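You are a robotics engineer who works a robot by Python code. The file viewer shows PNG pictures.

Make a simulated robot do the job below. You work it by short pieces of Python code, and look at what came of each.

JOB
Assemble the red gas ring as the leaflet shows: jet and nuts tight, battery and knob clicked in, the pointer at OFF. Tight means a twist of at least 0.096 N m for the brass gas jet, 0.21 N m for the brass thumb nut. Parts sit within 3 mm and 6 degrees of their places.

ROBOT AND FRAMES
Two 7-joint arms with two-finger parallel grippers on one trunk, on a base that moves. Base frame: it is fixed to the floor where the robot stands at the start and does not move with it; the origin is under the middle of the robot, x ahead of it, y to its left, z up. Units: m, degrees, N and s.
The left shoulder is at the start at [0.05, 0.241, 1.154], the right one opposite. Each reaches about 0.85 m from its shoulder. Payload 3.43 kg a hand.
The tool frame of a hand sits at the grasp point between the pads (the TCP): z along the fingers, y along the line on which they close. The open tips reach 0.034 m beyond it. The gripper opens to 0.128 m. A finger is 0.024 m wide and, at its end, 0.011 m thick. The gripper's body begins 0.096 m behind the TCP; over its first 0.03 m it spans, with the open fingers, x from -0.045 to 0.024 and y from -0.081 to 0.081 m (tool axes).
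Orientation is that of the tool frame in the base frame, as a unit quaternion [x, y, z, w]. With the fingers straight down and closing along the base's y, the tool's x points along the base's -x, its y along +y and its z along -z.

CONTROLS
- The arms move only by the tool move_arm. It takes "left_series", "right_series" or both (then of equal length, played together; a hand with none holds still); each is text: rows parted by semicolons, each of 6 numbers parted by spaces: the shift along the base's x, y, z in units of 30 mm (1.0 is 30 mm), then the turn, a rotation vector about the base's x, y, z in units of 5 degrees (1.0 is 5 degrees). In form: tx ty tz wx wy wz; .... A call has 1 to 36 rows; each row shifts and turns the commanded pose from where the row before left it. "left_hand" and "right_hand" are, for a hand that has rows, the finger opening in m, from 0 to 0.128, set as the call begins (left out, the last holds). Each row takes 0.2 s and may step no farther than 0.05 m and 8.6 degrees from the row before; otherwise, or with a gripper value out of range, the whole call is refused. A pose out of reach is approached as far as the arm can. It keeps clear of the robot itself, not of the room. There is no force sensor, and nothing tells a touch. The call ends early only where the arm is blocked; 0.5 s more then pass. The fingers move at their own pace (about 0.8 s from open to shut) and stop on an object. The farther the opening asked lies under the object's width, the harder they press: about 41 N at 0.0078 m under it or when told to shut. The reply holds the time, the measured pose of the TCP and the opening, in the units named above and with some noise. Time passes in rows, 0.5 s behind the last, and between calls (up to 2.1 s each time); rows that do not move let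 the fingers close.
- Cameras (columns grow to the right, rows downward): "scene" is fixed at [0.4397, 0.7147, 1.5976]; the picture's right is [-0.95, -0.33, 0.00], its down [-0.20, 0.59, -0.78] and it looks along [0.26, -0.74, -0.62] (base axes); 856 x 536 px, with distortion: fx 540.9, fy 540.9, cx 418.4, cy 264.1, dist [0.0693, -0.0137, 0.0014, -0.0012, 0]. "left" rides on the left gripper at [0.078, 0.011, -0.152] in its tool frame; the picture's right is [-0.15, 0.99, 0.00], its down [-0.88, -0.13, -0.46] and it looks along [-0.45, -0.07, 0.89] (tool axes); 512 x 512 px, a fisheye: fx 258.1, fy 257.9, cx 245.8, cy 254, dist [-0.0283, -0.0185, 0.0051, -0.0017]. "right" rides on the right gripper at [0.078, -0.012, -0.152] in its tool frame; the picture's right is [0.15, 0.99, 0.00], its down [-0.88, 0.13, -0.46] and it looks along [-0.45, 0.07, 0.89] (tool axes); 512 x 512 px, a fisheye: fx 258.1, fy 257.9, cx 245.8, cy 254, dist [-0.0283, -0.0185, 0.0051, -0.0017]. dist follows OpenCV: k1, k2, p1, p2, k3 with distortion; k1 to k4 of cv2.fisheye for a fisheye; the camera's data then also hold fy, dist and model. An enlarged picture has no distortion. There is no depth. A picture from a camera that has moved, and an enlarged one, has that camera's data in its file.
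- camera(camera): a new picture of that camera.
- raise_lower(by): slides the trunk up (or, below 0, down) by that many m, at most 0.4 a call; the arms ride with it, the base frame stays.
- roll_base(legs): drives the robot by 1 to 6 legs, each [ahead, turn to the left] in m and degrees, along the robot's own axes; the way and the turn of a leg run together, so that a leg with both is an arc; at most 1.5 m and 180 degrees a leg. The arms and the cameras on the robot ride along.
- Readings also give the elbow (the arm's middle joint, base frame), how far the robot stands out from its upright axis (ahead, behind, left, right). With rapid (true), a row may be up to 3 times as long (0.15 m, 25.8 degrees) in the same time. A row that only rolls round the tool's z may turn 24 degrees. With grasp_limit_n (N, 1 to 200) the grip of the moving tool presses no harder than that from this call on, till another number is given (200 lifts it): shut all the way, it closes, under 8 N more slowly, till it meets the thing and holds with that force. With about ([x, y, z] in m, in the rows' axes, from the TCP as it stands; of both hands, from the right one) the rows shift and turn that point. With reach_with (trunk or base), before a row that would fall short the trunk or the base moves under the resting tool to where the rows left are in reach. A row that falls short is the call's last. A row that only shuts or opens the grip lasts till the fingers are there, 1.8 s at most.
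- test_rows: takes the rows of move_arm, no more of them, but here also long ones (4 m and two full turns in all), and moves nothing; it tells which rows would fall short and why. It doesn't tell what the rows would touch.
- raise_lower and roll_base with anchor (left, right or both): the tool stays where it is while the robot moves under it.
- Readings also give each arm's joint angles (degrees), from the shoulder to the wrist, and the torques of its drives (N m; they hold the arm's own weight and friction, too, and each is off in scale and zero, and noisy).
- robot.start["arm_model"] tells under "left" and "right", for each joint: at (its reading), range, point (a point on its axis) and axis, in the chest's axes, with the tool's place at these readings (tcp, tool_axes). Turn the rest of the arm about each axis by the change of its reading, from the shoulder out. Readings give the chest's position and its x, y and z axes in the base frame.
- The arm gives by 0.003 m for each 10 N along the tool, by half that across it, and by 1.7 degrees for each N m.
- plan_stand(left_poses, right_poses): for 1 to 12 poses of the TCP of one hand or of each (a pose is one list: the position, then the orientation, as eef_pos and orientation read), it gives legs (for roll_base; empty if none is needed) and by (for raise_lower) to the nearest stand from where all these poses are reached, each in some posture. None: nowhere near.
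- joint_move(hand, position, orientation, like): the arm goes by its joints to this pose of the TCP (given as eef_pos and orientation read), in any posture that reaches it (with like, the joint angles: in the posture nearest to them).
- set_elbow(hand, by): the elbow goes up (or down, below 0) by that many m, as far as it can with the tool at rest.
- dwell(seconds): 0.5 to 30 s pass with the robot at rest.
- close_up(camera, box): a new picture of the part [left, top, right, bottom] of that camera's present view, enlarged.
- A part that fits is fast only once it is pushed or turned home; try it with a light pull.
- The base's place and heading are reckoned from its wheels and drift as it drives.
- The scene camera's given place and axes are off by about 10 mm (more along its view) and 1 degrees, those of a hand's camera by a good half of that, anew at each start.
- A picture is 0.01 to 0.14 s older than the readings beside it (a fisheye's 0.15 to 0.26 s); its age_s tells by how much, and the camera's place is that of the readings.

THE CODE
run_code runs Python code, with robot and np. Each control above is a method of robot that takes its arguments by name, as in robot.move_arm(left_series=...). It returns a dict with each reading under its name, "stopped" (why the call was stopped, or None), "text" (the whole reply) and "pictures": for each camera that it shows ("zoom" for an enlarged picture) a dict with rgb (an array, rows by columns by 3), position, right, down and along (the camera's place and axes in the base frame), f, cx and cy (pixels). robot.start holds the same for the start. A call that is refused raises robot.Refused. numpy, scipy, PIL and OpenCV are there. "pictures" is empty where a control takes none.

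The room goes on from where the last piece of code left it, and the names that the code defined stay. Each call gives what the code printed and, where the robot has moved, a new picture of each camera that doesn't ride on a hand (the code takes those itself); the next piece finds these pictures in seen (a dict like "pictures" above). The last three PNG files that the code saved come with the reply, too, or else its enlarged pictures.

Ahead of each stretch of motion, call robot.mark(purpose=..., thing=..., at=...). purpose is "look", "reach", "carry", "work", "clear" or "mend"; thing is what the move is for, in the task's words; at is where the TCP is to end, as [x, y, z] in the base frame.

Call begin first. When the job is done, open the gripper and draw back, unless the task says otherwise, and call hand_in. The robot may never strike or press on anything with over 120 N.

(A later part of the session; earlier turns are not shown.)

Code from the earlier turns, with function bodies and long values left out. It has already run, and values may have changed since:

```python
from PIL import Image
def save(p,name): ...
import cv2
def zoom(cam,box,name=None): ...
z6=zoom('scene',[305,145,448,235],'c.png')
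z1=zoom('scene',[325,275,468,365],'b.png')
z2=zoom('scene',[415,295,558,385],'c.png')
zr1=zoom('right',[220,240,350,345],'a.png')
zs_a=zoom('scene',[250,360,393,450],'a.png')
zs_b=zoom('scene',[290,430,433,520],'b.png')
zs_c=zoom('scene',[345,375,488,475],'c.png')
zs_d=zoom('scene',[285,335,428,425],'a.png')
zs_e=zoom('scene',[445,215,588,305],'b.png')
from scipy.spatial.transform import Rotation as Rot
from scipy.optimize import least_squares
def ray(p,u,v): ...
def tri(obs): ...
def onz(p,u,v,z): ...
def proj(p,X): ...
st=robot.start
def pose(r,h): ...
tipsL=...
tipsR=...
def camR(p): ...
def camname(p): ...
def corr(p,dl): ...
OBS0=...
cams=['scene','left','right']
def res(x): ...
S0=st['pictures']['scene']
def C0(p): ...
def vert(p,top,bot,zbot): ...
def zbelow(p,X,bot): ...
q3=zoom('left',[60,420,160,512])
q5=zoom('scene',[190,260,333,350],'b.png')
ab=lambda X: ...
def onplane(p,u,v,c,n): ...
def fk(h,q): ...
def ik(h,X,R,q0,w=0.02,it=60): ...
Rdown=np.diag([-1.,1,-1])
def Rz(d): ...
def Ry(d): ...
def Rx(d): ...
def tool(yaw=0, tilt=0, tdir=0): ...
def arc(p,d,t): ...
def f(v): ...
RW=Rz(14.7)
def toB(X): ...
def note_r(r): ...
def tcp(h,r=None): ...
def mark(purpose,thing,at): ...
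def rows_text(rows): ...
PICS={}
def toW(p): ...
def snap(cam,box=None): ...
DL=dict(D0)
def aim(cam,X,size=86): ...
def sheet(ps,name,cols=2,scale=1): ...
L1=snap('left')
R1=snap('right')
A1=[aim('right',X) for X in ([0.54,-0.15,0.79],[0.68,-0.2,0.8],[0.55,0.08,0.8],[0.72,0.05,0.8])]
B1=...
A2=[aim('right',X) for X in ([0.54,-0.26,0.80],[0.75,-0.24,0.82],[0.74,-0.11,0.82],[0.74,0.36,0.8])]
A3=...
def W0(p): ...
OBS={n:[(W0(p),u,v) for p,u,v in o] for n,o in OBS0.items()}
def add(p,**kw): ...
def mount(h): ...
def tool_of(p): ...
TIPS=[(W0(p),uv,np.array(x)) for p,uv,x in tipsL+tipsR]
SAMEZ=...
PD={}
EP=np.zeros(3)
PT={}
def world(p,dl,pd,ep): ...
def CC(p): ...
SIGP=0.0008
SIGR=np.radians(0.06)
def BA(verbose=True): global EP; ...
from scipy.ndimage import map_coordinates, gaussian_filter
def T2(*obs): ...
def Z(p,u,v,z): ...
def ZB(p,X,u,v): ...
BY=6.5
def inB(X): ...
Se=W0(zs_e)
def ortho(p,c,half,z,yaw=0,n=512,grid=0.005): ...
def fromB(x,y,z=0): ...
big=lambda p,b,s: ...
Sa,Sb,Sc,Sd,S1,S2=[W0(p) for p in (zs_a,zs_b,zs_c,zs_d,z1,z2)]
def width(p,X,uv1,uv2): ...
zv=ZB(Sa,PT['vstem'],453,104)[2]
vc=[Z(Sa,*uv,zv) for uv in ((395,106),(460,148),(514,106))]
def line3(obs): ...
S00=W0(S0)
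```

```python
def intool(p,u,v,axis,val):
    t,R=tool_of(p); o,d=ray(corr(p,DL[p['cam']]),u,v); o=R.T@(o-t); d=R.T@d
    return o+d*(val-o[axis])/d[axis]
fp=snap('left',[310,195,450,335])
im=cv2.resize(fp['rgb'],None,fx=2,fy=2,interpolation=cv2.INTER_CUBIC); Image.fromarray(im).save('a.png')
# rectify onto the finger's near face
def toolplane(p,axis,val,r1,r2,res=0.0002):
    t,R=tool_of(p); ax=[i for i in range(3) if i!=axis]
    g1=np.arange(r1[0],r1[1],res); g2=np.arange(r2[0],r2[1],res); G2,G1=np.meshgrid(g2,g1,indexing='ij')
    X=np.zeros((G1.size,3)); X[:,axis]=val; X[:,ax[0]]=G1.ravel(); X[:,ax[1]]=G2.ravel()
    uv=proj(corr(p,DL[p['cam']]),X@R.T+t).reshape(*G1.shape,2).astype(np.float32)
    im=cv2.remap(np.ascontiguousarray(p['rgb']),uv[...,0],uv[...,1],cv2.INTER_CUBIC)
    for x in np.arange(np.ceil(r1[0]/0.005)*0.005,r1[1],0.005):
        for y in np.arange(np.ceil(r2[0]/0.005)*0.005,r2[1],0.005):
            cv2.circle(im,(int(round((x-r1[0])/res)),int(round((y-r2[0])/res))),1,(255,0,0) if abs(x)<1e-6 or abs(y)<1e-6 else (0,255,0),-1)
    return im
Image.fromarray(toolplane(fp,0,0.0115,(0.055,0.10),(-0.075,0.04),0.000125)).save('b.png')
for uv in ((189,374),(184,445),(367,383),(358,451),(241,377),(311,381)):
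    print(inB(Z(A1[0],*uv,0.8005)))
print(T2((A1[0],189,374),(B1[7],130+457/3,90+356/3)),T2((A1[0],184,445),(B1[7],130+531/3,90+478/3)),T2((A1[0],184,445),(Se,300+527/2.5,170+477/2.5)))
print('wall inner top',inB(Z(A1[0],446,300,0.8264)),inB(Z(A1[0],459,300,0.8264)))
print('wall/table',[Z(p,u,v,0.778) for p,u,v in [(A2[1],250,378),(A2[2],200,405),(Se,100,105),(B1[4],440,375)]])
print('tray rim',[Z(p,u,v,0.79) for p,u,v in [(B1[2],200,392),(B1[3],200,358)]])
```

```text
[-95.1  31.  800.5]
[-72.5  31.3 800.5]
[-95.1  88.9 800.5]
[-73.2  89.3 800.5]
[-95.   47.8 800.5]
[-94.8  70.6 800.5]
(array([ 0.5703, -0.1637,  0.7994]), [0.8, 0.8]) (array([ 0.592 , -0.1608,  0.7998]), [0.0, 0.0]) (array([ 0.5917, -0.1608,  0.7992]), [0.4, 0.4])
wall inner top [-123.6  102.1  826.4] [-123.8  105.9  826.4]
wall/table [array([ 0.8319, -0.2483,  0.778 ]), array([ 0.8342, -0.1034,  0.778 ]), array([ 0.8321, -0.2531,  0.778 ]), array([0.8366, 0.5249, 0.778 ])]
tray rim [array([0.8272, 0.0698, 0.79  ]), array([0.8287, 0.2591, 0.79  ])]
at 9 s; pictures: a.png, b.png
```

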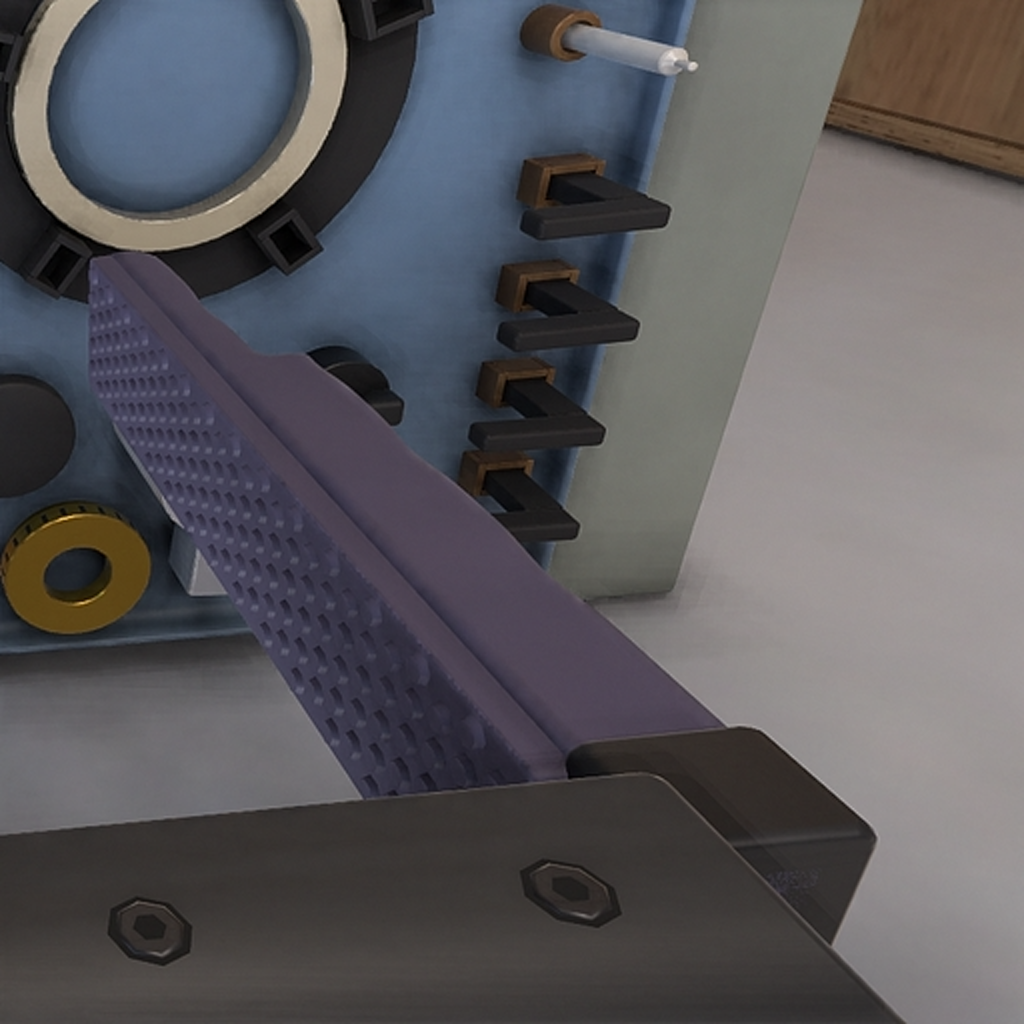

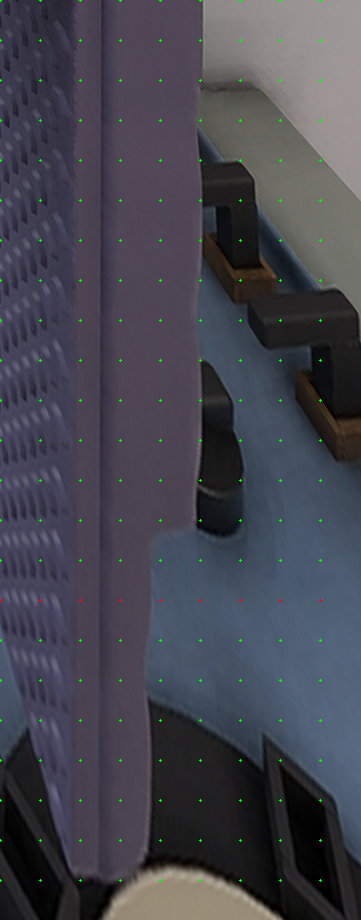

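```python
TIP=0.034
def s2R(s):
    t=np.hypot(s[4],s[5]); return tool(s[3],t,np.degrees(np.arctan2(s[5],s[4])))
def R2s(tip,R,yaw_ref=0):
    z=R[:,2]; t=np.degrees(np.arccos(np.clip(-z[2],-1,1))); td=np.degrees(np.arctan2(z[1],z[0]))
    M=(Rz(td)@Ry(-t)@Rz(-td)).T@R@Rdown; yaw=np.degrees(np.arctan2(M[1,0],M[0,0])); yaw+=360*round((yaw_ref-yaw)/360)
    return np.r_[tip,yaw,t*np.cos(np.radians(td)),t*np.sin(np.radians(td))]
CMD={}; GAP={'left':0.128,'right':0.128}
def rd_s(h,r=None):
    t,R=tcp(h,r); return R2s(t+TIP*R[:,2],R,CMD[h][3] if h in CMD else 0)
def cam_s(p,refined=False):
    t,R=tool_of(p)
    if refined:
        pd=PD[(p['cam'],p['pose'])]; m,_=mount(p['cam']); c=t+R@m; R=Rot.from_rotvec(pd[:3]).as_matrix()@R; t=c+pd[3:]-R@m
    return R2s(t+TIP*R[:,2],R,CMD[p['cam']][3])
for h in('left','right'): CMD[h]=rd_s(h)
print(CMD, cam_s(L1),cam_s(R1))
def hand_pts(h,gap):
    P=[];r=[]
    def box(xs,ys,zs):
        for x in xs:
            for y in ys:
                for z in zs: P.append((x,y,z)); r.append(0)
    g=gap/2
    box((-.012,.012),(-g-.011,-g,g,g+.011),(.034,.01)); box((-.012,.012),(-g-.017,g+.017),(-.009,-.04,-.075,-.096))
    box((-.024,0,.024),(-.066,-.03,0,.03,.066),(-.096,-.12,-.145)); box((-.046,),(-.028,.028),(-.105,-.15))
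    for z in(-.16,-.18,-.2):
        for a in np.arange(0,6.28,0.5): P.append((.044*np.cos(a),.044*np.sin(a),z)); r.append(0)
    P.append((.086,.012 if h=='left' else -.012,-.163)); r.append(.024)
    P.append((0,0,-.236)); r.append(.05)
    return np.array(P),np.array(r)
BOXES={'wall':([.832,-2,0],[2,2,3]),'shelf':([.701,.06,1.082],[.84,.497,1.10]),'leaf1':([.705,.06,1.10],[.84,.497,1.17]),'leaf2':([.722,.06,1.17],[.84,.497,1.26]),'leaf3':([.745,.06,1.26],[.84,.497,1.42]),'sill':([.802,-1.2,1.055],[.9,0.0,1.10]),'table':([.455,-.40,.75],[.84,.55,.7795])}
def clear(h,S,gap=None):
    P,r=hand_pts(h,GAP[h] if gap is None else gap); out={}
    for s in S:
        R=s2R(s); X=s[:3]+(P-[0,0,TIP])@R.T
        for n,(lo,hi) in BOXES.items():
            d=np.linalg.norm(np.maximum(0,np.maximum(np.array(lo)-X,X-np.array(hi))),axis=1)-r
            out[n]=min(out.get(n,9),d.min())
    return {n:round(d*1000) for n,d in out.items() if d<0.04}
def plan(s0,wps,v=0.04,w=7.5,smooth=True):
    # wps: states, or (state,speed m/row)
    S=[np.array(s0,float)]; T=[0.]
    for wp in wps:
        vv,ww=v,w
        if isinstance(wp,tuple) and len(wp) in(2,3):
            vv=wp[1]; ww=wp[2] if len(wp)==3 else w; wp=wp[0]
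        s=np.array(wp,float); d=s-S[-1]
        ang=np.hypot(d[3],np.hypot(d[4],d[5]))
        tcpd=np.linalg.norm((s[:3]-TIP*s2R(s)[:,2])-(S[-1][:3]-TIP*s2R(S[-1])[:,2]))
        T.append(T[-1]+max(max(np.linalg.norm(d[:3]),tcpd)/vv,ang/ww,1e-3)); S.append(s)
    S=np.array(S); n=max(1,int(np.ceil(T[-1]-1e-6))); tt=np.linspace(0,T[-1],n+1)
    Q=np.stack([np.interp(tt,T,S[:,i]) for i in range(6)],1)
    if smooth and n>=2:
        Q=np.vstack([Q[:1],Q[:1],Q,Q[-1:],Q[-1:]]); Q=0.2*Q[:-2]+0.6*Q[1:-1]+0.2*Q[2:]
    return Q
def rows_of(Q):
    rows=[]
    for s0,s1 in zip(Q[:-1],Q[1:]):
        R0,R1_=s2R(s0),s2R(s1)
        d=(s1[:3]-TIP*R1_[:,2])-(s0[:3]-TIP*R0[:,2]); wv=np.degrees(Rot.from_matrix(R1_@R0.T).as_rotvec())
        rows.append(np.r_[RW.T@d/0.03,RW.T@wv/5])
    return np.array(rows)
def show(h,r):
    print(h,'t',r['time'],'stopped',r['stopped'],'\n cmd',CMD[h],'\n rd ',rd_s(h,r),'gap',r[h+'_finger_gap'],'\n q',r[h+'_joint angles'],'tq',r[h+'_joint torques'],'elbow',RW@np.array(r[h+'_elbow']),'chest z',r['chest position'][2])
def run(Qs,grip={},quiet=False,**kw):
    # Qs: {hand:Q}
    n=max(len(Q) for Q in Qs.values()); Qs={h:np.vstack([Q]+[Q[-1:]]*(n-len(Q))) for h,Q in Qs.items()}
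    i=0
    while i<n-1:
        j=min(i+36,n-1); a={h+'_series':rows_text(rows_of(Q[i:j+1])) for h,Q in Qs.items()}
        if i==0:
            for h,g in grip.items():
                if g is not None: a[h+'_hand']=g; GAP[h]=g
        r=note_r(robot.move_arm(**a,**kw))
        for h,Q in Qs.items(): CMD[h]=Q[j].copy()
        i=j
        if r['stopped']: print('STOPPED',r['text']); break
    if not quiet:
        for h in Qs: show(h,r)
    return r
def go(h,wps,grip=None,v=0.04,w=7.5,smooth=True,dry=False,quiet=False,pre=0,**kw):
    Q=plan(CMD[h],wps,v,w,smooth)
    if pre: Q=np.vstack([Q[:1]]*pre+[Q])
    if dry:
        print('rows',len(Q)-1,'clear',clear(h,Q,grip if grip else None),robot.test_rows(**{h+'_series':rows_text(rows_of(Q)[:36])})['text']); return Q
    return run({h:Q},{h:grip},quiet,**kw)
def grip(h,g,n=None,rows=1,quiet=False):
    kw={} if n is None else {'grasp_limit_n':n}
    return run({h:np.array([CMD[h]]*(rows+1))},{h:g},quiet,**kw)
def at(s): return np.array(s[:3])-TIP*s2R(s)[:,2]
def st_for(X,off,yaw,ta=0,tb=0):
    # state that puts the tool-frame point off (relative to the tip centre) at X
    s=np.array([0,0,0,yaw,ta,tb],float); s[:3]=np.array(X)-s2R(s)@np.array(off,float); return s
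def back(s,d): 
    s=np.array(s,float); s[:3]-=d*s2R(s)[:,2]; return s
def up(s,d): return np.array(s,float)+[0,0,d,0,0,0]
Gb=st_for([0.7877,0.205,0.788],[0.004,0,-0.001],0,26)
print(Gb,clear('left',[Gb],0.062))
Q=go('left',[[0.68,0.20,0.89,0,26,0],back(Gb,0.045)],grip=0.064,dry=True)
```

```text
{'left': array([ 0.5685,  0.1536,  1.0221,  1.2602, -0.0976, -0.1294]), 'right': array([ 0.5868, -0.203 ,  1.024 ,  1.2602, -0.0159,  0.1135])} [ 0.5699  0.1542  1.0223  1.2733  0.1026 -0.1273] [ 0.5868 -0.2036  1.0248  1.2091  0.2056  0.1336]
[ 0.7917  0.205   0.7889  0.     26.      0.    ] {'wall': 29, 'shelf': 8, 'leaf1': 25, 'table': 4}
rows 10 clear {'shelf': -2, 'leaf1': 9} every row is in reach
at 9 s; pictures: scene
```

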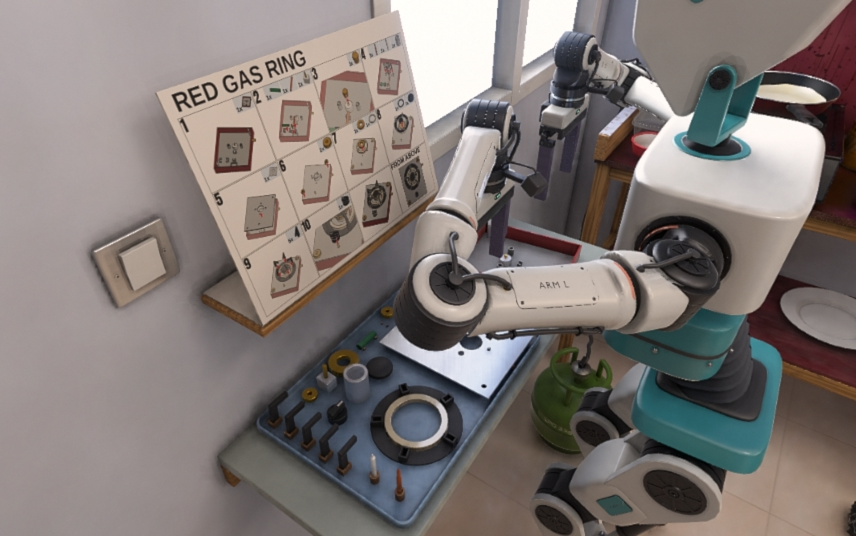

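```python
Gb=st_for([0.7877,0.205,0.788],[0.005,0,-0.001],0,33)
wp=[[0.70,0.20,0.885,0,30,0],back(Gb,0.035)]
Q=go('left',wp,grip=0.064,dry=True)
mark('reach','battery',at(Gb))
r=go('left',wp,grip=0.064)
L2=snap('left'); print(cam_s(L2))
B2=[aim('left',X) for X in ([0.7877,0.205,0.795],[0.79,0.10,0.79],[0.775,0.31,0.80],[0.72,0.1,0.80])]
sheet(B2,'a.png'); sheet([L2],'b.png',cols=1,scale=1.5)
```

```text
rows 10 clear {'shelf': 33, 'table': 33} every row is in reach
left t 10.9 stopped None 
 cmd [ 0.7734  0.205   0.8192  0.     33.      0.    ] 
 rd  [ 0.7724  0.2048  0.818  -0.1577 33.0225 -0.0022] gap 0.0644 
 q [79.3, 59.4, -97.8, 117.0, -134.2, 62.4, -110.8] tq [11.03, 0.58, 5.98, 1.95, -0.63, -0.15, 0.01] elbow [0.4555 0.4465 1.113 ] chest z 1.1485
[ 0.7744  0.207   0.8183 -0.1741 33.1668 -0.0701]
at 11 s; pictures: scene, a.png, b.png
```

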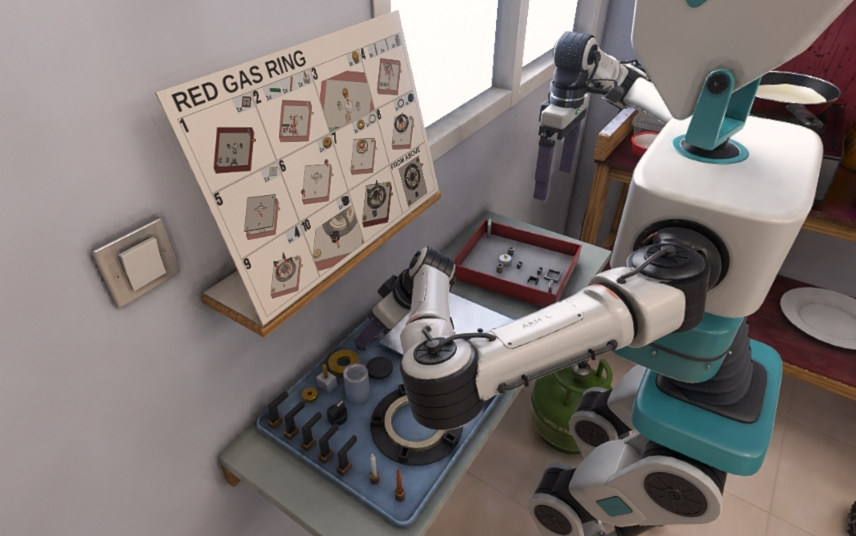

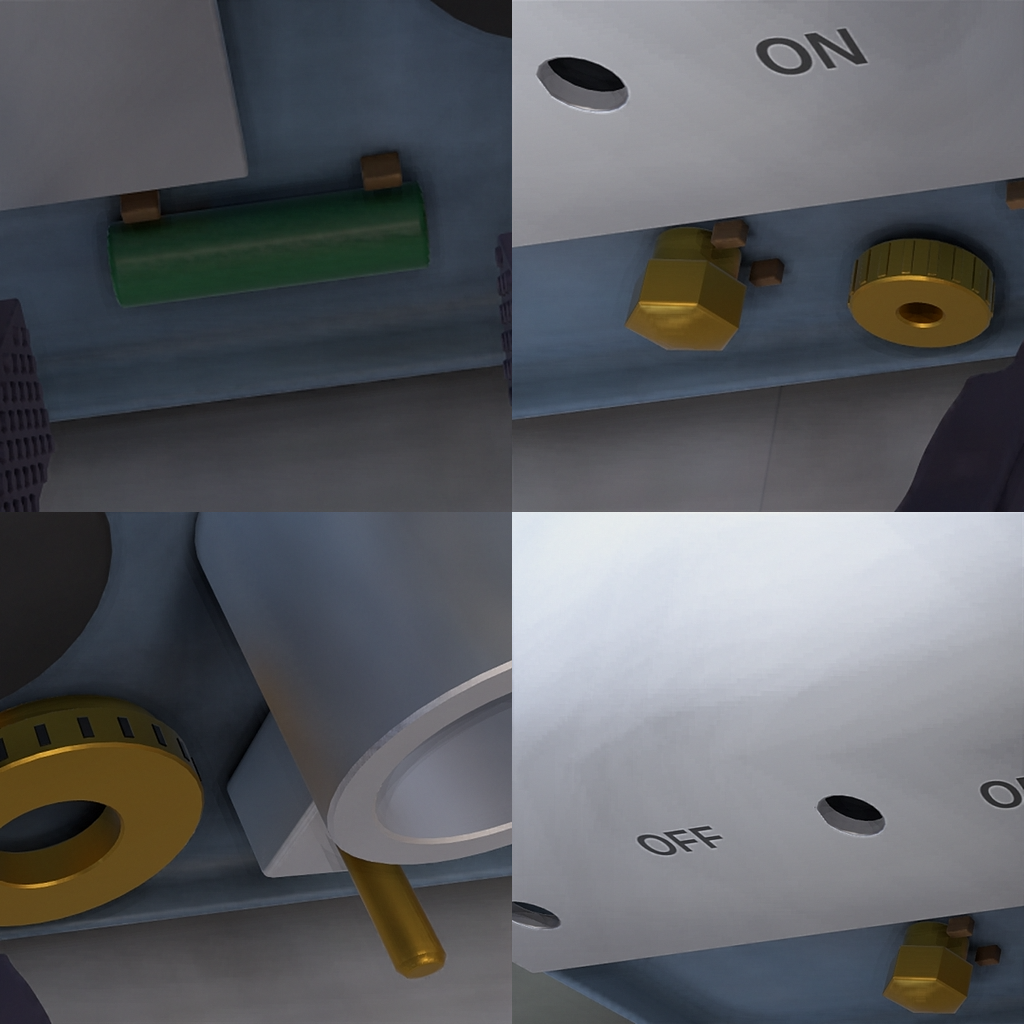

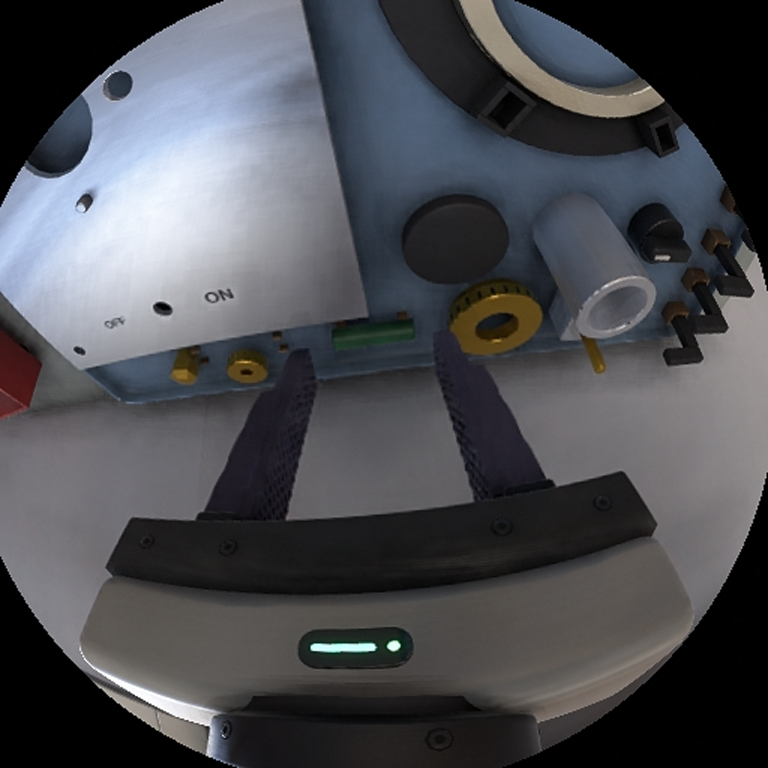

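```python
def grad_img(p):
    if 'g' not in p: p['g']=gaussian_filter(np.asarray(p['rgb'],float),(0.9,0.9,0))
    return p['g']
def find_edges(p,uv,nrm,w,thr=2.0):
    g=grad_img(p); s=np.arange(-w-1,w+1.01,0.5); H,Wd=g.shape[:2]
    pts=uv[:,None,:]+s[None,:,None]*nrm[:,None,:]
    v=np.stack([map_coordinates(g[...,c],[pts[...,1],pts[...,0]],order=1,mode='nearest') for c in range(3)],-1)
    d=np.linalg.norm(v[:,2:]-v[:,:-2],axis=-1); ss=s[1:-1]
    dw=d*np.exp(-0.5*(ss/(w*1.0))**2)
    k=np.clip(dw.argmax(1),1,len(ss)-2); i=np.arange(len(uv))
    y0,y1,y2=d[i,k-1],d[i,k],d[i,k+1]; den=y0-2*y1+y2
    off=np.where(den<-1e-9,0.5*(y0-y2)/np.where(den<-1e-9,den,-1),0).clip(-1,1)
    e=ss[k]+off*0.5
    ok=(y1>thr)&(y1>=y0)&(y1>=y2)&(pts[...,0].min(1)>0)&(pts[...,0].max(1)<Wd-1)&(pts[...,1].min(1)>0)&(pts[...,1].max(1)<H-1)
    return uv+e[:,None]*nrm,ok
def circ(X,r,a0=0,a1=360,n=48,R=None):
    t=np.radians(np.linspace(a0,a1,n,endpoint=False)); P=np.stack([r*np.cos(t),r*np.sin(t),0*t],1); T=np.stack([-np.sin(t),np.cos(t),0*t],1)
    if R is not None: P=P@R.T; T=T@R.T
    return P+X,T
def seg(A,B,n=14,m=0.1):
    A=np.array(A,float);B=np.array(B,float); t=np.linspace(m,1-m,n)[:,None]; return A+(B-A)*t,np.tile((B-A)/np.linalg.norm(B-A),(n,1))
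def cat(*c): return np.vstack([x[0] for x in c]),np.vstack([x[1] for x in c])
def fit(model,x0,views,ws=(7,4,2.5),sig=None,cam=None,thr=2.0):
    # model(x,cam)->(points,tangents)
    x=np.array(x0,float); cs=[(cam or CC)(p) for p in views]
    for w in ws:
        E=[]
        for p,c in zip(views,cs):
            P,T=model(x,c); uv=proj(c,P); t=proj(c,P+T*1e-4)-uv; t/=np.linalg.norm(t,axis=1)[:,None]; n=np.stack([-t[:,1],t[:,0]],1)
            e,ok=find_edges(p,uv,n,w,thr); E.append((e,n,ok))
        def res(y):
            o=[(((proj(c,model(y,c)[0])-e)*n).sum(1))[ok] for c,(e,n,ok) in zip(cs,E)]
            if sig is not None: o.append((y-np.array(x0))/np.array(sig))
            return np.concatenate(o)
        s=least_squares(res,x,x_scale=1e-3,loss='cauchy',f_scale=0.7); x=s.x
    fit.info=(len(s.fun),round(float(np.median(np.abs(s.fun))),2))
    return x
def draw(p,curves,cam=None,crop=None,scale=1,col=(255,0,0)):
    c=(cam or CC)(p); im=np.ascontiguousarray(p['rgb']).copy(); o=np.zeros(2)
    if isinstance(curves,tuple): curves=curves[0]
    uv=proj(c,curves)
    if crop:
        m=(uv.min(0)+uv.max(0))/2; o=np.floor(m-crop/2); scale=512/crop
        M=np.array([[scale,0,-o[0]*scale+(scale-1)/2],[0,scale,-o[1]*scale+(scale-1)/2]]); im=cv2.warpAffine(im,M,(512,512),flags=cv2.INTER_CUBIC)
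    elif scale!=1: im=cv2.resize(im,None,fx=scale,fy=scale,interpolation=cv2.INTER_CUBIC)
    for u,v in (uv-o+0.5)*scale-0.5: cv2.circle(im,(int(round(u*16)),int(round(v*16))),14,col,-1,cv2.LINE_AA,4)
    return im
def gam(p,g=0.6):
    q=dict(p); q.pop('g',None); q['rgb']=(255*(np.asarray(p['rgb'])/255.)**g).astype(np.uint8); return q
B2+= [aim('left',PT[n]) for n in ('pin2','ph2','tube')]
sheet(B2[4:],'a.png')
add(B2[0],plc3=(246,175)); add(B2[1],phv=(70,85),nut1=(409,314),jet=(173,322)); add(B2[2],vstem=(424,453)); add(B2[3],phv=(339,304),jet=(414,482))
for n,p in (('pin2',B2[4]),('ph2',B2[5]),('tube',B2[6])): print(n,proj(CC(p),PT[n]))
for n in('plc3','phv','nut1','jet','vstem'):
    p,u,v=OBS[n][-1]; print(n,proj(CC(p),PT[n])[0]-[u,v])
```

```text
pin2 [[277.3627 414.0712]]
ph2 [[294.3936 226.2344]]
tube [[193.006  293.6383]]
plc3 [-19.1755 -25.9116]
phv [-33.9764 -17.4845]
nut1 [-23.6691 -13.2946]
jet [-24.094  -10.2444]
vstem [12.6762 -8.4307]
at 11 s; pictures: a.png
```

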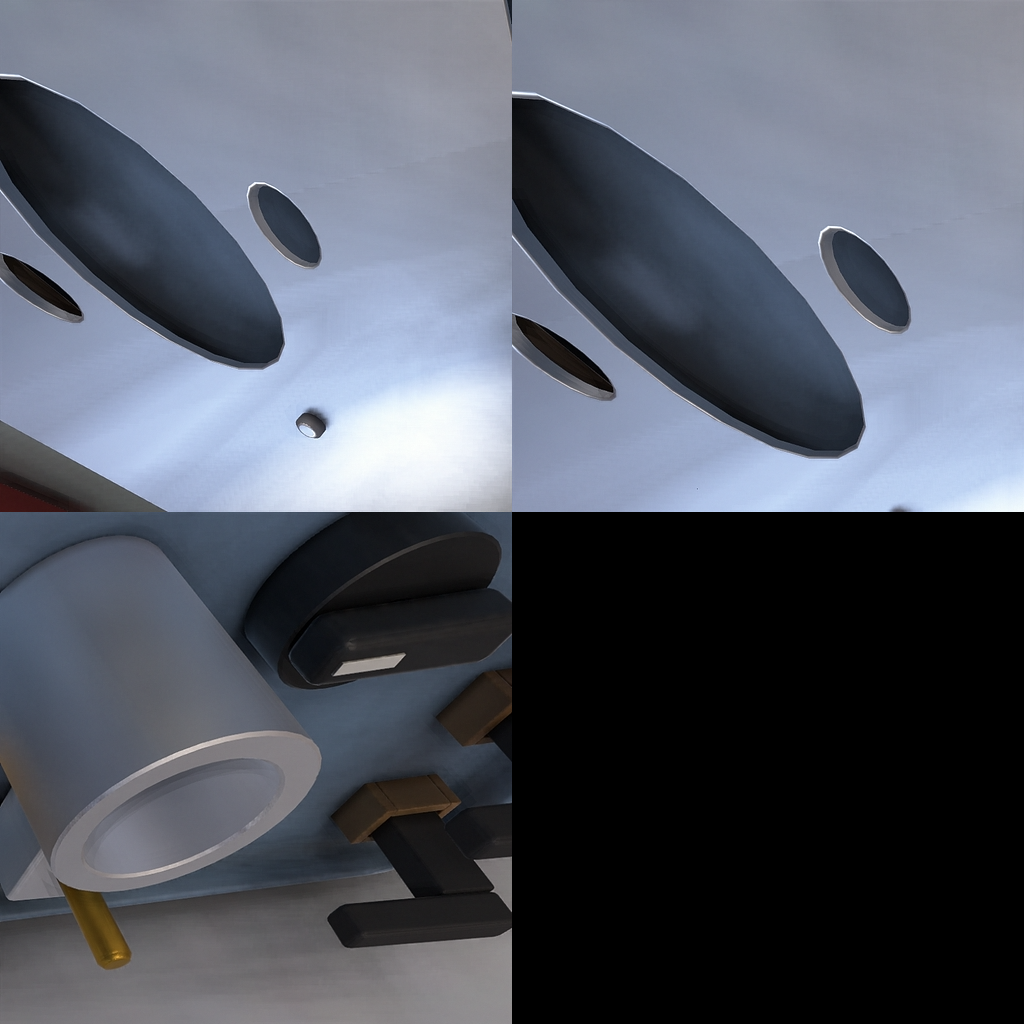

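```python
OV=[]
def addc(p,n,r,uv=None,z=None,ws=(7,4,2.5),a0=0,a1=360,freer=True,commit=True):
    z=PT[n][2] if z is None else z
    X=Z(p,*uv,z) if uv is not None else PT[n]
    m=lambda x,c=None:circ(np.r_[x[:2],z],x[2],a0,a1)
    x=fit(m,[X[0],X[1],r],[p],ws,sig=[.01,.01,.001 if freer else 1e-5]); u,v=proj(CC(p),np.r_[x[:2],z])[0]
    if commit: OBS[n]=[o for o in OBS.get(n,[]) if o[0] is not p]+[(p,u,v)]
    sz=np.ptp(proj(CC(p),m(x)[0]),axis=0).max()
    OV.append(cv2.resize(draw(p,m(x),crop=max(40,int(sz*1.4))),(256,256),interpolation=cv2.INTER_AREA))
    print(n,round(u,1),round(v,1),'r',round(x[2]*1000,2),fit.info); return x
add(B2[4],pin2=(308,429)); 
addc(B2[4],'ph2',0.0065,(284,224)); addc(B2[6],'tube',0.0215,(188,302)); addc(B2[1],'phv',0.0055,(70,85)); addc(B2[1],'nut1',0.0135,(409,314)); addc(B2[3],'phv',0.0055,(339,304))
addc(Sd,'tube',0.0215,(421,225)); addc(S1,'nut1',0.0135,(373,213)); addc(B1[2],'nut1',0.0135,(320,329)); addc(B1[3],'burner',0.029,(263,268)); addc(Sd,'burner',0.029,(350,155))
addc(B2[2],'burner',0.0138,(50,334))
PT['pcen']=np.array([0.6005,0.1013,0.80])
addc(B1[1],'pcen',0.0235,(171,156)); addc(S2,'pcen',0.0235,(335,279)); addc(A1[2],'pcen',0.0235,(204,392)); addc(W0(zr1),'pcen',0.0235,(194,327)); addc(B2[5],'pcen',0.0235,(186,296),ws=(20,10,5,2.5))
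SAMEZ[0].append('pcen')
sheet(OV,'a.png',cols=4); OV.clear()
for p in B2: p['sig']=1.5
BA()
```

```text
ph2 286.2 228.5 r 6.29 (44, 0.27)
tube 176.2 309.7 r 21.79 (39, 0.47)
phv 70.8 84.4 r 5.8 (43, 0.12)
nut1 408.2 312.6 r 14.08 (44, 0.42)
phv 339.3 303.3 r 5.76 (43, 0.14)
tube 420.1 226.1 r 22.07 (44, 0.12)
nut1 372.0 215.4 r 14.11 (42, 0.23)
nut1 319.3 329.0 r 14.08 (47, 0.18)
burner 263.4 268.2 r 30.07 (46, 0.13)
burner 349.5 155.7 r 30.1 (39, 0.15)
burner 50.1 332.3 r 14.01 (33, 0.13)
pcen 170.1 158.2 r 23.43 (42, 0.2)
pcen 334.4 277.5 r 23.43 (44, 0.13)
pcen 201.9 392.5 r 22.99 (41, 0.12)
pcen 193.2 327.2 r 23.01 (44, 0.14)
pcen 196.4 323.0 r 22.92 (39, 0.45)
cost 106.64181777876524 n 335 EP [-0.0012  0.0018 -0.0041] tip [-0.0006  0.001 ]
scene [ 0.7067 -0.7463  0.327 ] [ 0.1327 -2.0272 -2.148 ] +- [0.0925 0.1124 0.103 ] [2.4368 2.1028 3.2426]
left [-0.6545 -0.5646 -0.2412] [-0.4482 -5.4154 -5.3273] +- [0.1218 0.1142 0.1036] [0.4927 0.5089 2.0491]
right [0.1701 0.1161 0.4839] [4.2689 2.9348 2.6807] +- [0.137  0.1152 0.113 ] [0.488  0.6157 1.9766]
('left', 0) [ 0.0439  0.0187 -0.0126] [-0.3455  0.2084  0.119 ]
('left', 2) [-0.0565 -0.1054  0.0144] [ 0.9921  1.3832 -0.8452]
('left', 3) [0.0033 0.0768 0.018 ] [-3.641  -0.5311  0.5018]
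('right', 0) [ 0.0275 -0.0355  0.0008] [ 0.3434 -0.2055  0.7499]
('right', 2) [-0.0159  0.0278 -0.0631] [ 0.6774 -0.58   -0.5632]
pc1 [ 0.5024 -0.0023  0.7996] [1.2 0.8 1.6] [0.4, 0.7, 0.4, 0.9]
ph1 [0.601  0.0641 0.7998] [1.2 0.7 1.6] [0.4, 0.3, 0.2, 0.4]
ph2 [0.6015 0.141  0.7999] [1.3 0.7 1.6] [0.3, 0.4, 0.8, 1.2, 0.6, 0.7, 0.4, 1.1]
ph3 [0.5243 0.1889 0.7997] [1.3 0.8 1.6] [1.2, 0.1, 1.1, 1.0, 0.2]
pc2 [0.5042 0.209  0.7995] [1.3 0.9 1.6] [0.8, 1.8, 1.8, 0.4, 1.2]
phv [0.7202 0.1016 0.8001] [1.3 0.7 1.6] [0.4, 0.2, 0.9, 2.5, 0.7, 0.7, 0.6]
pin1 [0.5602 0.1028 0.8055] [1.2 0.7 1.6] [0.7, 1.7, 0.9, 0.3, 0.5]
pin2 [0.642  0.1022 0.8055] [1.2 0.7 1.6] [0.9, 1.5, 0.3, 1.0, 0.7, 2.2]
stub [ 0.668  -0.1845  0.8133] [1.2 0.8 1.7] [0.5, 0.9, 0.2, 0.5]
stud1 [ 0.525  -0.1139  0.8453] [1.2 0.8 1.6] [1.2, 0.4, 0.7, 0.7, 0.7]
sock1 [ 0.6639 -0.1462  0.8091] [1.2 0.8 1.7] [1.4, 0.2, 0.9, 1.6]
bc1 [ 0.5031 -0.0968  0.8264] [1.2 0.8 1.6] [0.9, 3.8, 0.4, 0.9]
bc2 [ 0.5264 -0.3055  0.8262] [1.3 1.1 1.7] [1.3, 0.6, 0.3]
thermo [0.5353 0.4418 0.8566] [1.6 1.2 1.7] [0.4, 1.2, 1.0]
ign [0.5865 0.4413 0.8501] [1.6 1.2 1.6] [0.7, 0.8, 1.5, 1.0]
sk1 [0.5204 0.3147 0.7962] [1.4 1.  1.6] [1.4, 1.3, 2.4]
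sk2 [0.5696 0.3816 0.7963] [1.5 1.1 1.6] [0.6, 0.5, 2.2, 0.7]
sk3 [0.649  0.3552 0.7959] [1.5 1.  1.6] [1.2, 3.3, 1.4, 1.0, 1.5]
sk4 [0.65   0.2704 0.7935] [1.6 1.1 2. ] [0.4, 0.8]
sk5 [0.5684 0.2469 0.7962] [1.4 0.9 1.6] [2.1, 1.4, 2.1, 4.9]
sock2 [ 0.6723 -0.2223  0.8091] [1.2 0.9 1.7] [0.3, 1.0, 1.3]
nut1 [0.8024 0.118  0.7941] [1.6 0.8 1.7] [1.5, 1.3, 0.2]
jet [0.7874 0.0757 0.7991] [1.5 0.8 1.7] [3.8, 2.1, 1.6, 1.2]
plc3 [0.7564 0.2069 0.7997] [1.5 0.8 1.6] [1.4, 3.0, 0.9]
burner [0.7868 0.2831 0.7954] [1.6 0.9 1.6] [0.4, 0.5, 1.3]
bc4 [ 0.7759 -0.2782  0.8264] [1.4 1.1 1.7] [1.0, 1.3]
stud2 [ 0.755  -0.2609  0.8454] [1.4 1.  1.7] [0.5, 0.8]
bc3 [ 0.7528 -0.0681  0.8263] [1.3 0.7 1.6] [0.4, 0.4]
vstem [0.7805 0.3386 0.8381] [1.6 1.  1.6] [1.1, 1.6, 1.4]
tube [0.72   0.3219 0.8397] [1.5 0.9 1.6] [0.7, 0.4, 0.3]
pcen [0.6013 0.1026 0.7996] [1.2 0.7 1.6] [0.7, 0.4, 0.3, 0.2, 1.6]
at 11 s; pictures: a.png
```

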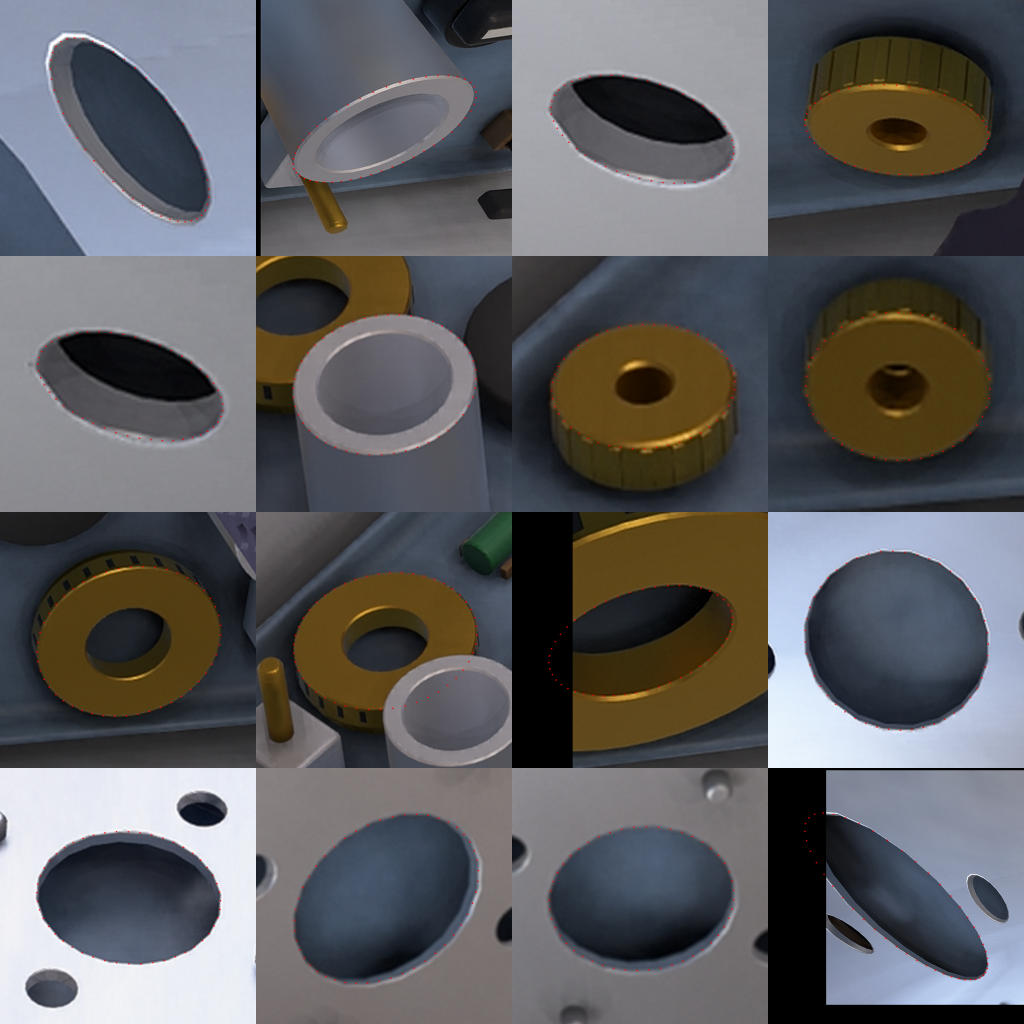

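```python
def tipX(s,gap,sx,sy,out=0): return s[:3]+s2R(s)@np.array([sx*0.0113,sy*(gap/2+out),0])
cs=cam_s(L2)
F2=[aim('left',tipX(cs,0.0644,0,sy)) for sy in(-1,1)]
S2n=aim('scene',cs[:3],90)
ims=[draw(gam(p),np.array([tipX(cs,0.0644,sx,sy) for sx in(-1,1)]),cam=lambda p:corr(p,DL['left']),crop=256) for p,sy in zip(F2,(-1,1))]
sheet(ims,'a.png')
pts=np.array([tipX(CMD['left'],0.0644,sx,sy,o) for sx in(-1,1) for sy in(-1,1) for o in(0,0.009)])
Image.fromarray(draw(gam(S2n),pts,crop=300)).save('b.png')
print([proj(corr(p,DL['left']),np.array([tipX(cs,0.0644,sx,sy) for sx in(-1,1)])) for p,sy in zip(F2,(-1,1))])
```

```text
[array([[269.1983, 317.5032],
       [235.7219, 175.8895]]), array([[247.3515, 322.1027],
       [236.2136, 176.6763]])]
at 11 s; pictures: a.png, b.png
```

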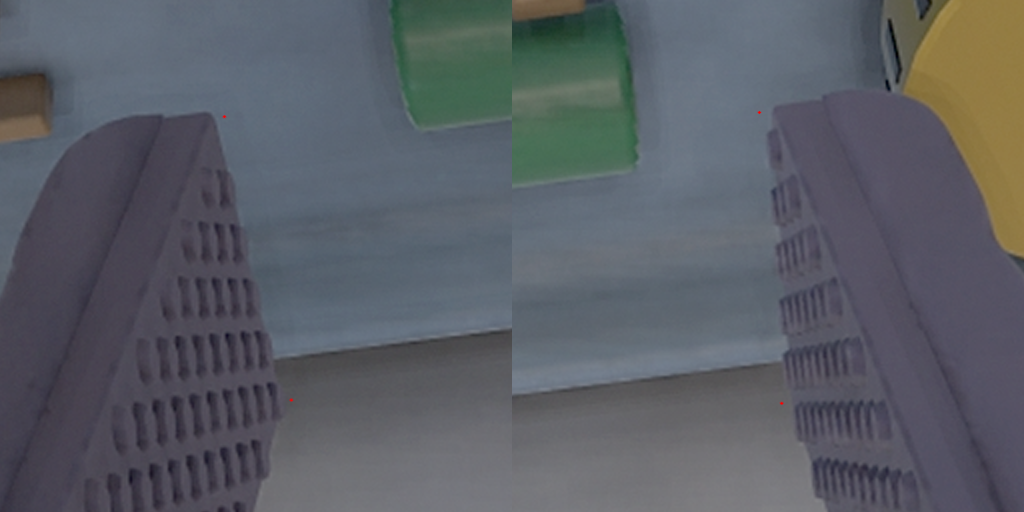

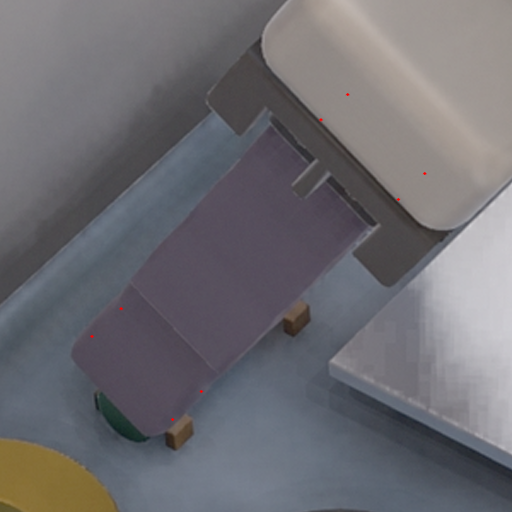

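```python
TIPS+= [(F2[0],(229.8,174.3),np.array([0.012,-0.0322,0.034])),(F2[1],(243.3,174.3),np.array([0.012,0.0322,0.034]))]
CMDAT={}   # (hand,pose)->commanded state
CMDAT[('left',3)]=CMD['left'].copy()
SIGP=0.0015
import inspect
def BA(verbose=True,pts=False):
    global EP,TIPOFF
    names=[n for n in OBS if len(OBS[n])>=2]
    pics={}
    for i,n in enumerate(names):
        for p,u,v in OBS[n]: pics.setdefault(id(p),(p,[],[])); pics[id(p)][1].append(i); pics[id(p)][2].append((u,v))
    rep={(p['cam'],p['pose']):p for p,_,_ in pics.values() if p['cam']!='scene'}
    keys=sorted(rep); o1=18+3+2; o2=o1+6*len(keys)
    rdoff={}
    for k in keys:
        rd=rep[k].get('rd',st); rdoff[k]=tcp(k[0],rd)[0]-tool_of(rep[k])[0]
    PI=[(p,np.array(ii),np.array(uv,float),camR(p)) for p,ii,uv in pics.values()]
    TI=[(p,np.array(uv),xt,camR(p),tool_of(p)) for p,uv,xt in TIPS]
    def pj(p,R,t,X):
        q={k:p[k] for k in('f','cx','cy','fy','dist','model') if k in p}; q['position']=t; q['right'],q['down'],q['along']=R.T; return proj(q,X)
    def res(x):
        D={c:x[6*i:6*i+6] for i,c in enumerate(cams)}; DR={c:Rot.from_rotvec(D[c][:3]).as_matrix() for c in cams}; ep=x[18:21]; P=x[o2:].reshape(-1,3); out=[]
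        pd={k:x[o1+6*i:o1+6*i+6] for i,k in enumerate(keys)}; PR=dict(zip(keys,Rot.from_rotvec([pd[k][:3] for k in keys]).as_matrix())); RE=Rz(np.degrees(ep[2]))
        for p,ii,uv,R0_ in PI:
            c=p['cam']; R=R0_@DR[c]; t=p['position']+R0_@D[c][3:]
            if c!='scene':
                k=(c,p['pose']); R=PR[k]@R; t=t+pd[k][3:]
                if p['pose']==0: R=RE@R; t=RE@t+[ep[0],ep[1],0]
            out.append(((pj(p,R,t,P[ii])-uv)/p.get('sig',1.0)).ravel())
        for p,uv,xt,R0_,(t,R) in TI:
            c=p['cam']; xt=xt+[np.sign(xt[0])*x[21],np.sign(xt[1])*x[22],0]
            out.append((pj(p,R0_@DR[c],p['position']+R0_@D[c][3:],t+R@xt)[0]-uv)/1.5)
        for g in SAMEZ:
            z=np.array([P[names.index(n),2] for n in g if n in names]); out.append((z-z.mean())/0.0003)
        out.append(D['scene']/np.array([.03]*3+[.03]*3))
        for c in cams[1:]: out.append(D[c]/np.array([.01]*3+[.005,.005,.008]))
        out.append(ep/[.02,.02,.03]); out.append((x[21:23]-[0,0.0008])/[.001,.001])
        for k in keys: out.append(pd[k]/np.array([SIGR]*3+[SIGP]*3)); out.append((pd[k][3:]-rdoff[k])/SIGT)
        return np.concatenate(out)
    for n in names:
        if n not in PT: PT[n]=tri([(CC(p),u,v) for p,u,v in OBS[n]])[0]
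    x0=np.concatenate([DL[c] for c in cams]+[EP,TIPOFF]+[PD.get(k,np.zeros(6)) for k in keys]+[PT[n] for n in names])
    s=least_squares(res,x0,x_scale=0.001,loss='soft_l1',f_scale=2.0,max_nfev=12,ftol=1e-5); x=s.x
    for i,c in enumerate(cams): DL[c]=x[6*i:6*i+6]
    EP=x[18:21]; TIPOFF=x[21:23]
    for i,k in enumerate(keys): PD[k]=x[o1+6*i:o1+6*i+6]
    for i,n in enumerate(names): PT[n]=x[o2+3*i:o2+3*i+3]
    cov=np.sqrt(np.diag(np.linalg.inv(s.jac.T@s.jac)))
    print('cost',round(s.cost,1),'n',len(s.fun),'EP',EP,'tip',x[21:23])
    for i,c in enumerate(cams): print(c,np.degrees(DL[c][:3]),DL[c][3:]*1000,'+-',np.round(np.degrees(cov[6*i:6*i+3]),2),np.round(cov[6*i+3:6*i+6]*1000,1))
    if verbose:
        for k in keys:
            ex='' if k not in CMDAT else np.round((cam_s(rep[k],True)-CMDAT[k])*[1000,1000,1000,1,1,1],2)
            print(k,'rot',np.round(np.degrees(PD[k][:3]),2),'true-cam',np.round(PD[k][3:]*1000,1),'true-rd',np.round((PD[k][3:]-rdoff[k])*1000,1),'true-cmd',ex)
    for i,n in enumerate(names):
        e=[round(float(np.linalg.norm(proj(CC(p),PT[n])[0]-[u,v])),1) for p,u,v in OBS[n]]
        if pts or max(e)>5: print(n,PT[n],e)
TIPOFF=np.array([-0.0006,0.001]); SIGT=0.001
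import time; t0=time.time(); BA(); print(time.time()-t0)
def cyl_model(c,u,r,L,cam,ends=True,arc=None):
    # silhouette lines of a cylinder: centre c, unit axis u
    o=cam['position']-c; o=o-u*(o@u); d=np.linalg.norm(o); e1=o/d; e2=np.cross(u,e1); ca=r/d; sa=np.sqrt(1-ca*ca)
    return cat(*[seg(c+r*(ca*e1+s*sa*e2)-u*L/2,c+r*(ca*e1+s*sa*e2)+u*L/2) for s in(-1,1)])
def frame_of(u):
    e=np.cross(u,[0,0,1.]) if abs(u[2])<0.9 else np.cross(u,[1.,0,0]); e/=np.linalg.norm(e); return np.stack([e,np.cross(u,e),u],1)
def lying(x,cam):
    c=x[:3]; u=np.array([np.cos(x[3]),np.sin(x[3]),0]); r=x[4]; L=x[5]; out=[cyl_model(c,u,r,L,cam)]; F=frame_of(u)
    for s in(-1,1):
        e=c+s*u*L/2; o=F.T@(cam['position']-e); a=np.degrees(np.arctan2(o[1],o[0]))
        out.append(circ(e,r-0.0004,a-70,a+70,10,F) if o[2]*s<0 else circ(e,r-0.0004,a+110,a+250,10,F))
    return cat(*out)
xb=fit(lying,[0.790,0.207,0.7875,np.pi/2,0.007,0.05],[B2[0],S1,B1[3]],ws=(14,8,4,2.5),sig=[.005,.005,.003,.1,.001,.002]); print(xb,np.degrees(xb[3]),fit.info)
sheet([draw(p,lying(xb,CC(p)),crop=c) for p,c in((B2[0],380),(S1,200))],'a.png')
print(cam_s(L2,True)-CMD['left'])
```

```text
cost 115.2 n 354 EP [ 0.0006  0.0012 -0.0046] tip [-0.0006  0.001 ]
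scene [ 0.7183 -0.7637  0.2726] [ 1.763  -2.2461  1.1446] +- [0.09 0.1  0.09] [2.2 2.  2.6]
left [-0.6096 -0.5475 -0.2832] [-0.5496 -5.1806 -5.3808] +- [0.12 0.11 0.08] [0.4 0.5 1.1]
right [0.2342 0.1426 0.395 ] [4.236  3.0347 2.487 ] +- [0.13 0.11 0.09] [0.4 0.5 1. ]
('left', 0) rot [0.05 0.02 0.  ] true-cam [-1.9 -0.7  0. ] true-rd [ 0.2  1.  -0.1] true-cmd 
('left', 2) rot [-0.08 -0.11  0.02] true-cam [ 0.6  0.5 -1.2] true-rd [ 1.9  1.  -1. ] true-cmd 
('left', 3) rot [0.01 0.07 0.02] true-cam [-4.5 -1.6  0.9] true-rd [-2.5  0.6  1.1] true-cmd [-3.52  0.44 -0.27 -0.15  0.1  -0.05]
('right', 0) rot [ 0.02 -0.03 -0.01] true-cam [-0.7  0.3  0.8] true-rd [ 0.9 -0.8  0.1] true-cmd 
('right', 2) rot [-0.01  0.02 -0.09] true-cam [ 0.9 -0.3 -0.8] true-rd [ 0.7 -1.  -0. ] true-cmd 
1.5781407356262207
[0.7877 0.206  0.7887 1.5659 0.0067 0.0499] 89.72042907215058 (102, 0.25)
[-0.0035  0.0004 -0.0003 -0.151   0.0983 -0.0503]
at 11 s; pictures: a.png
```

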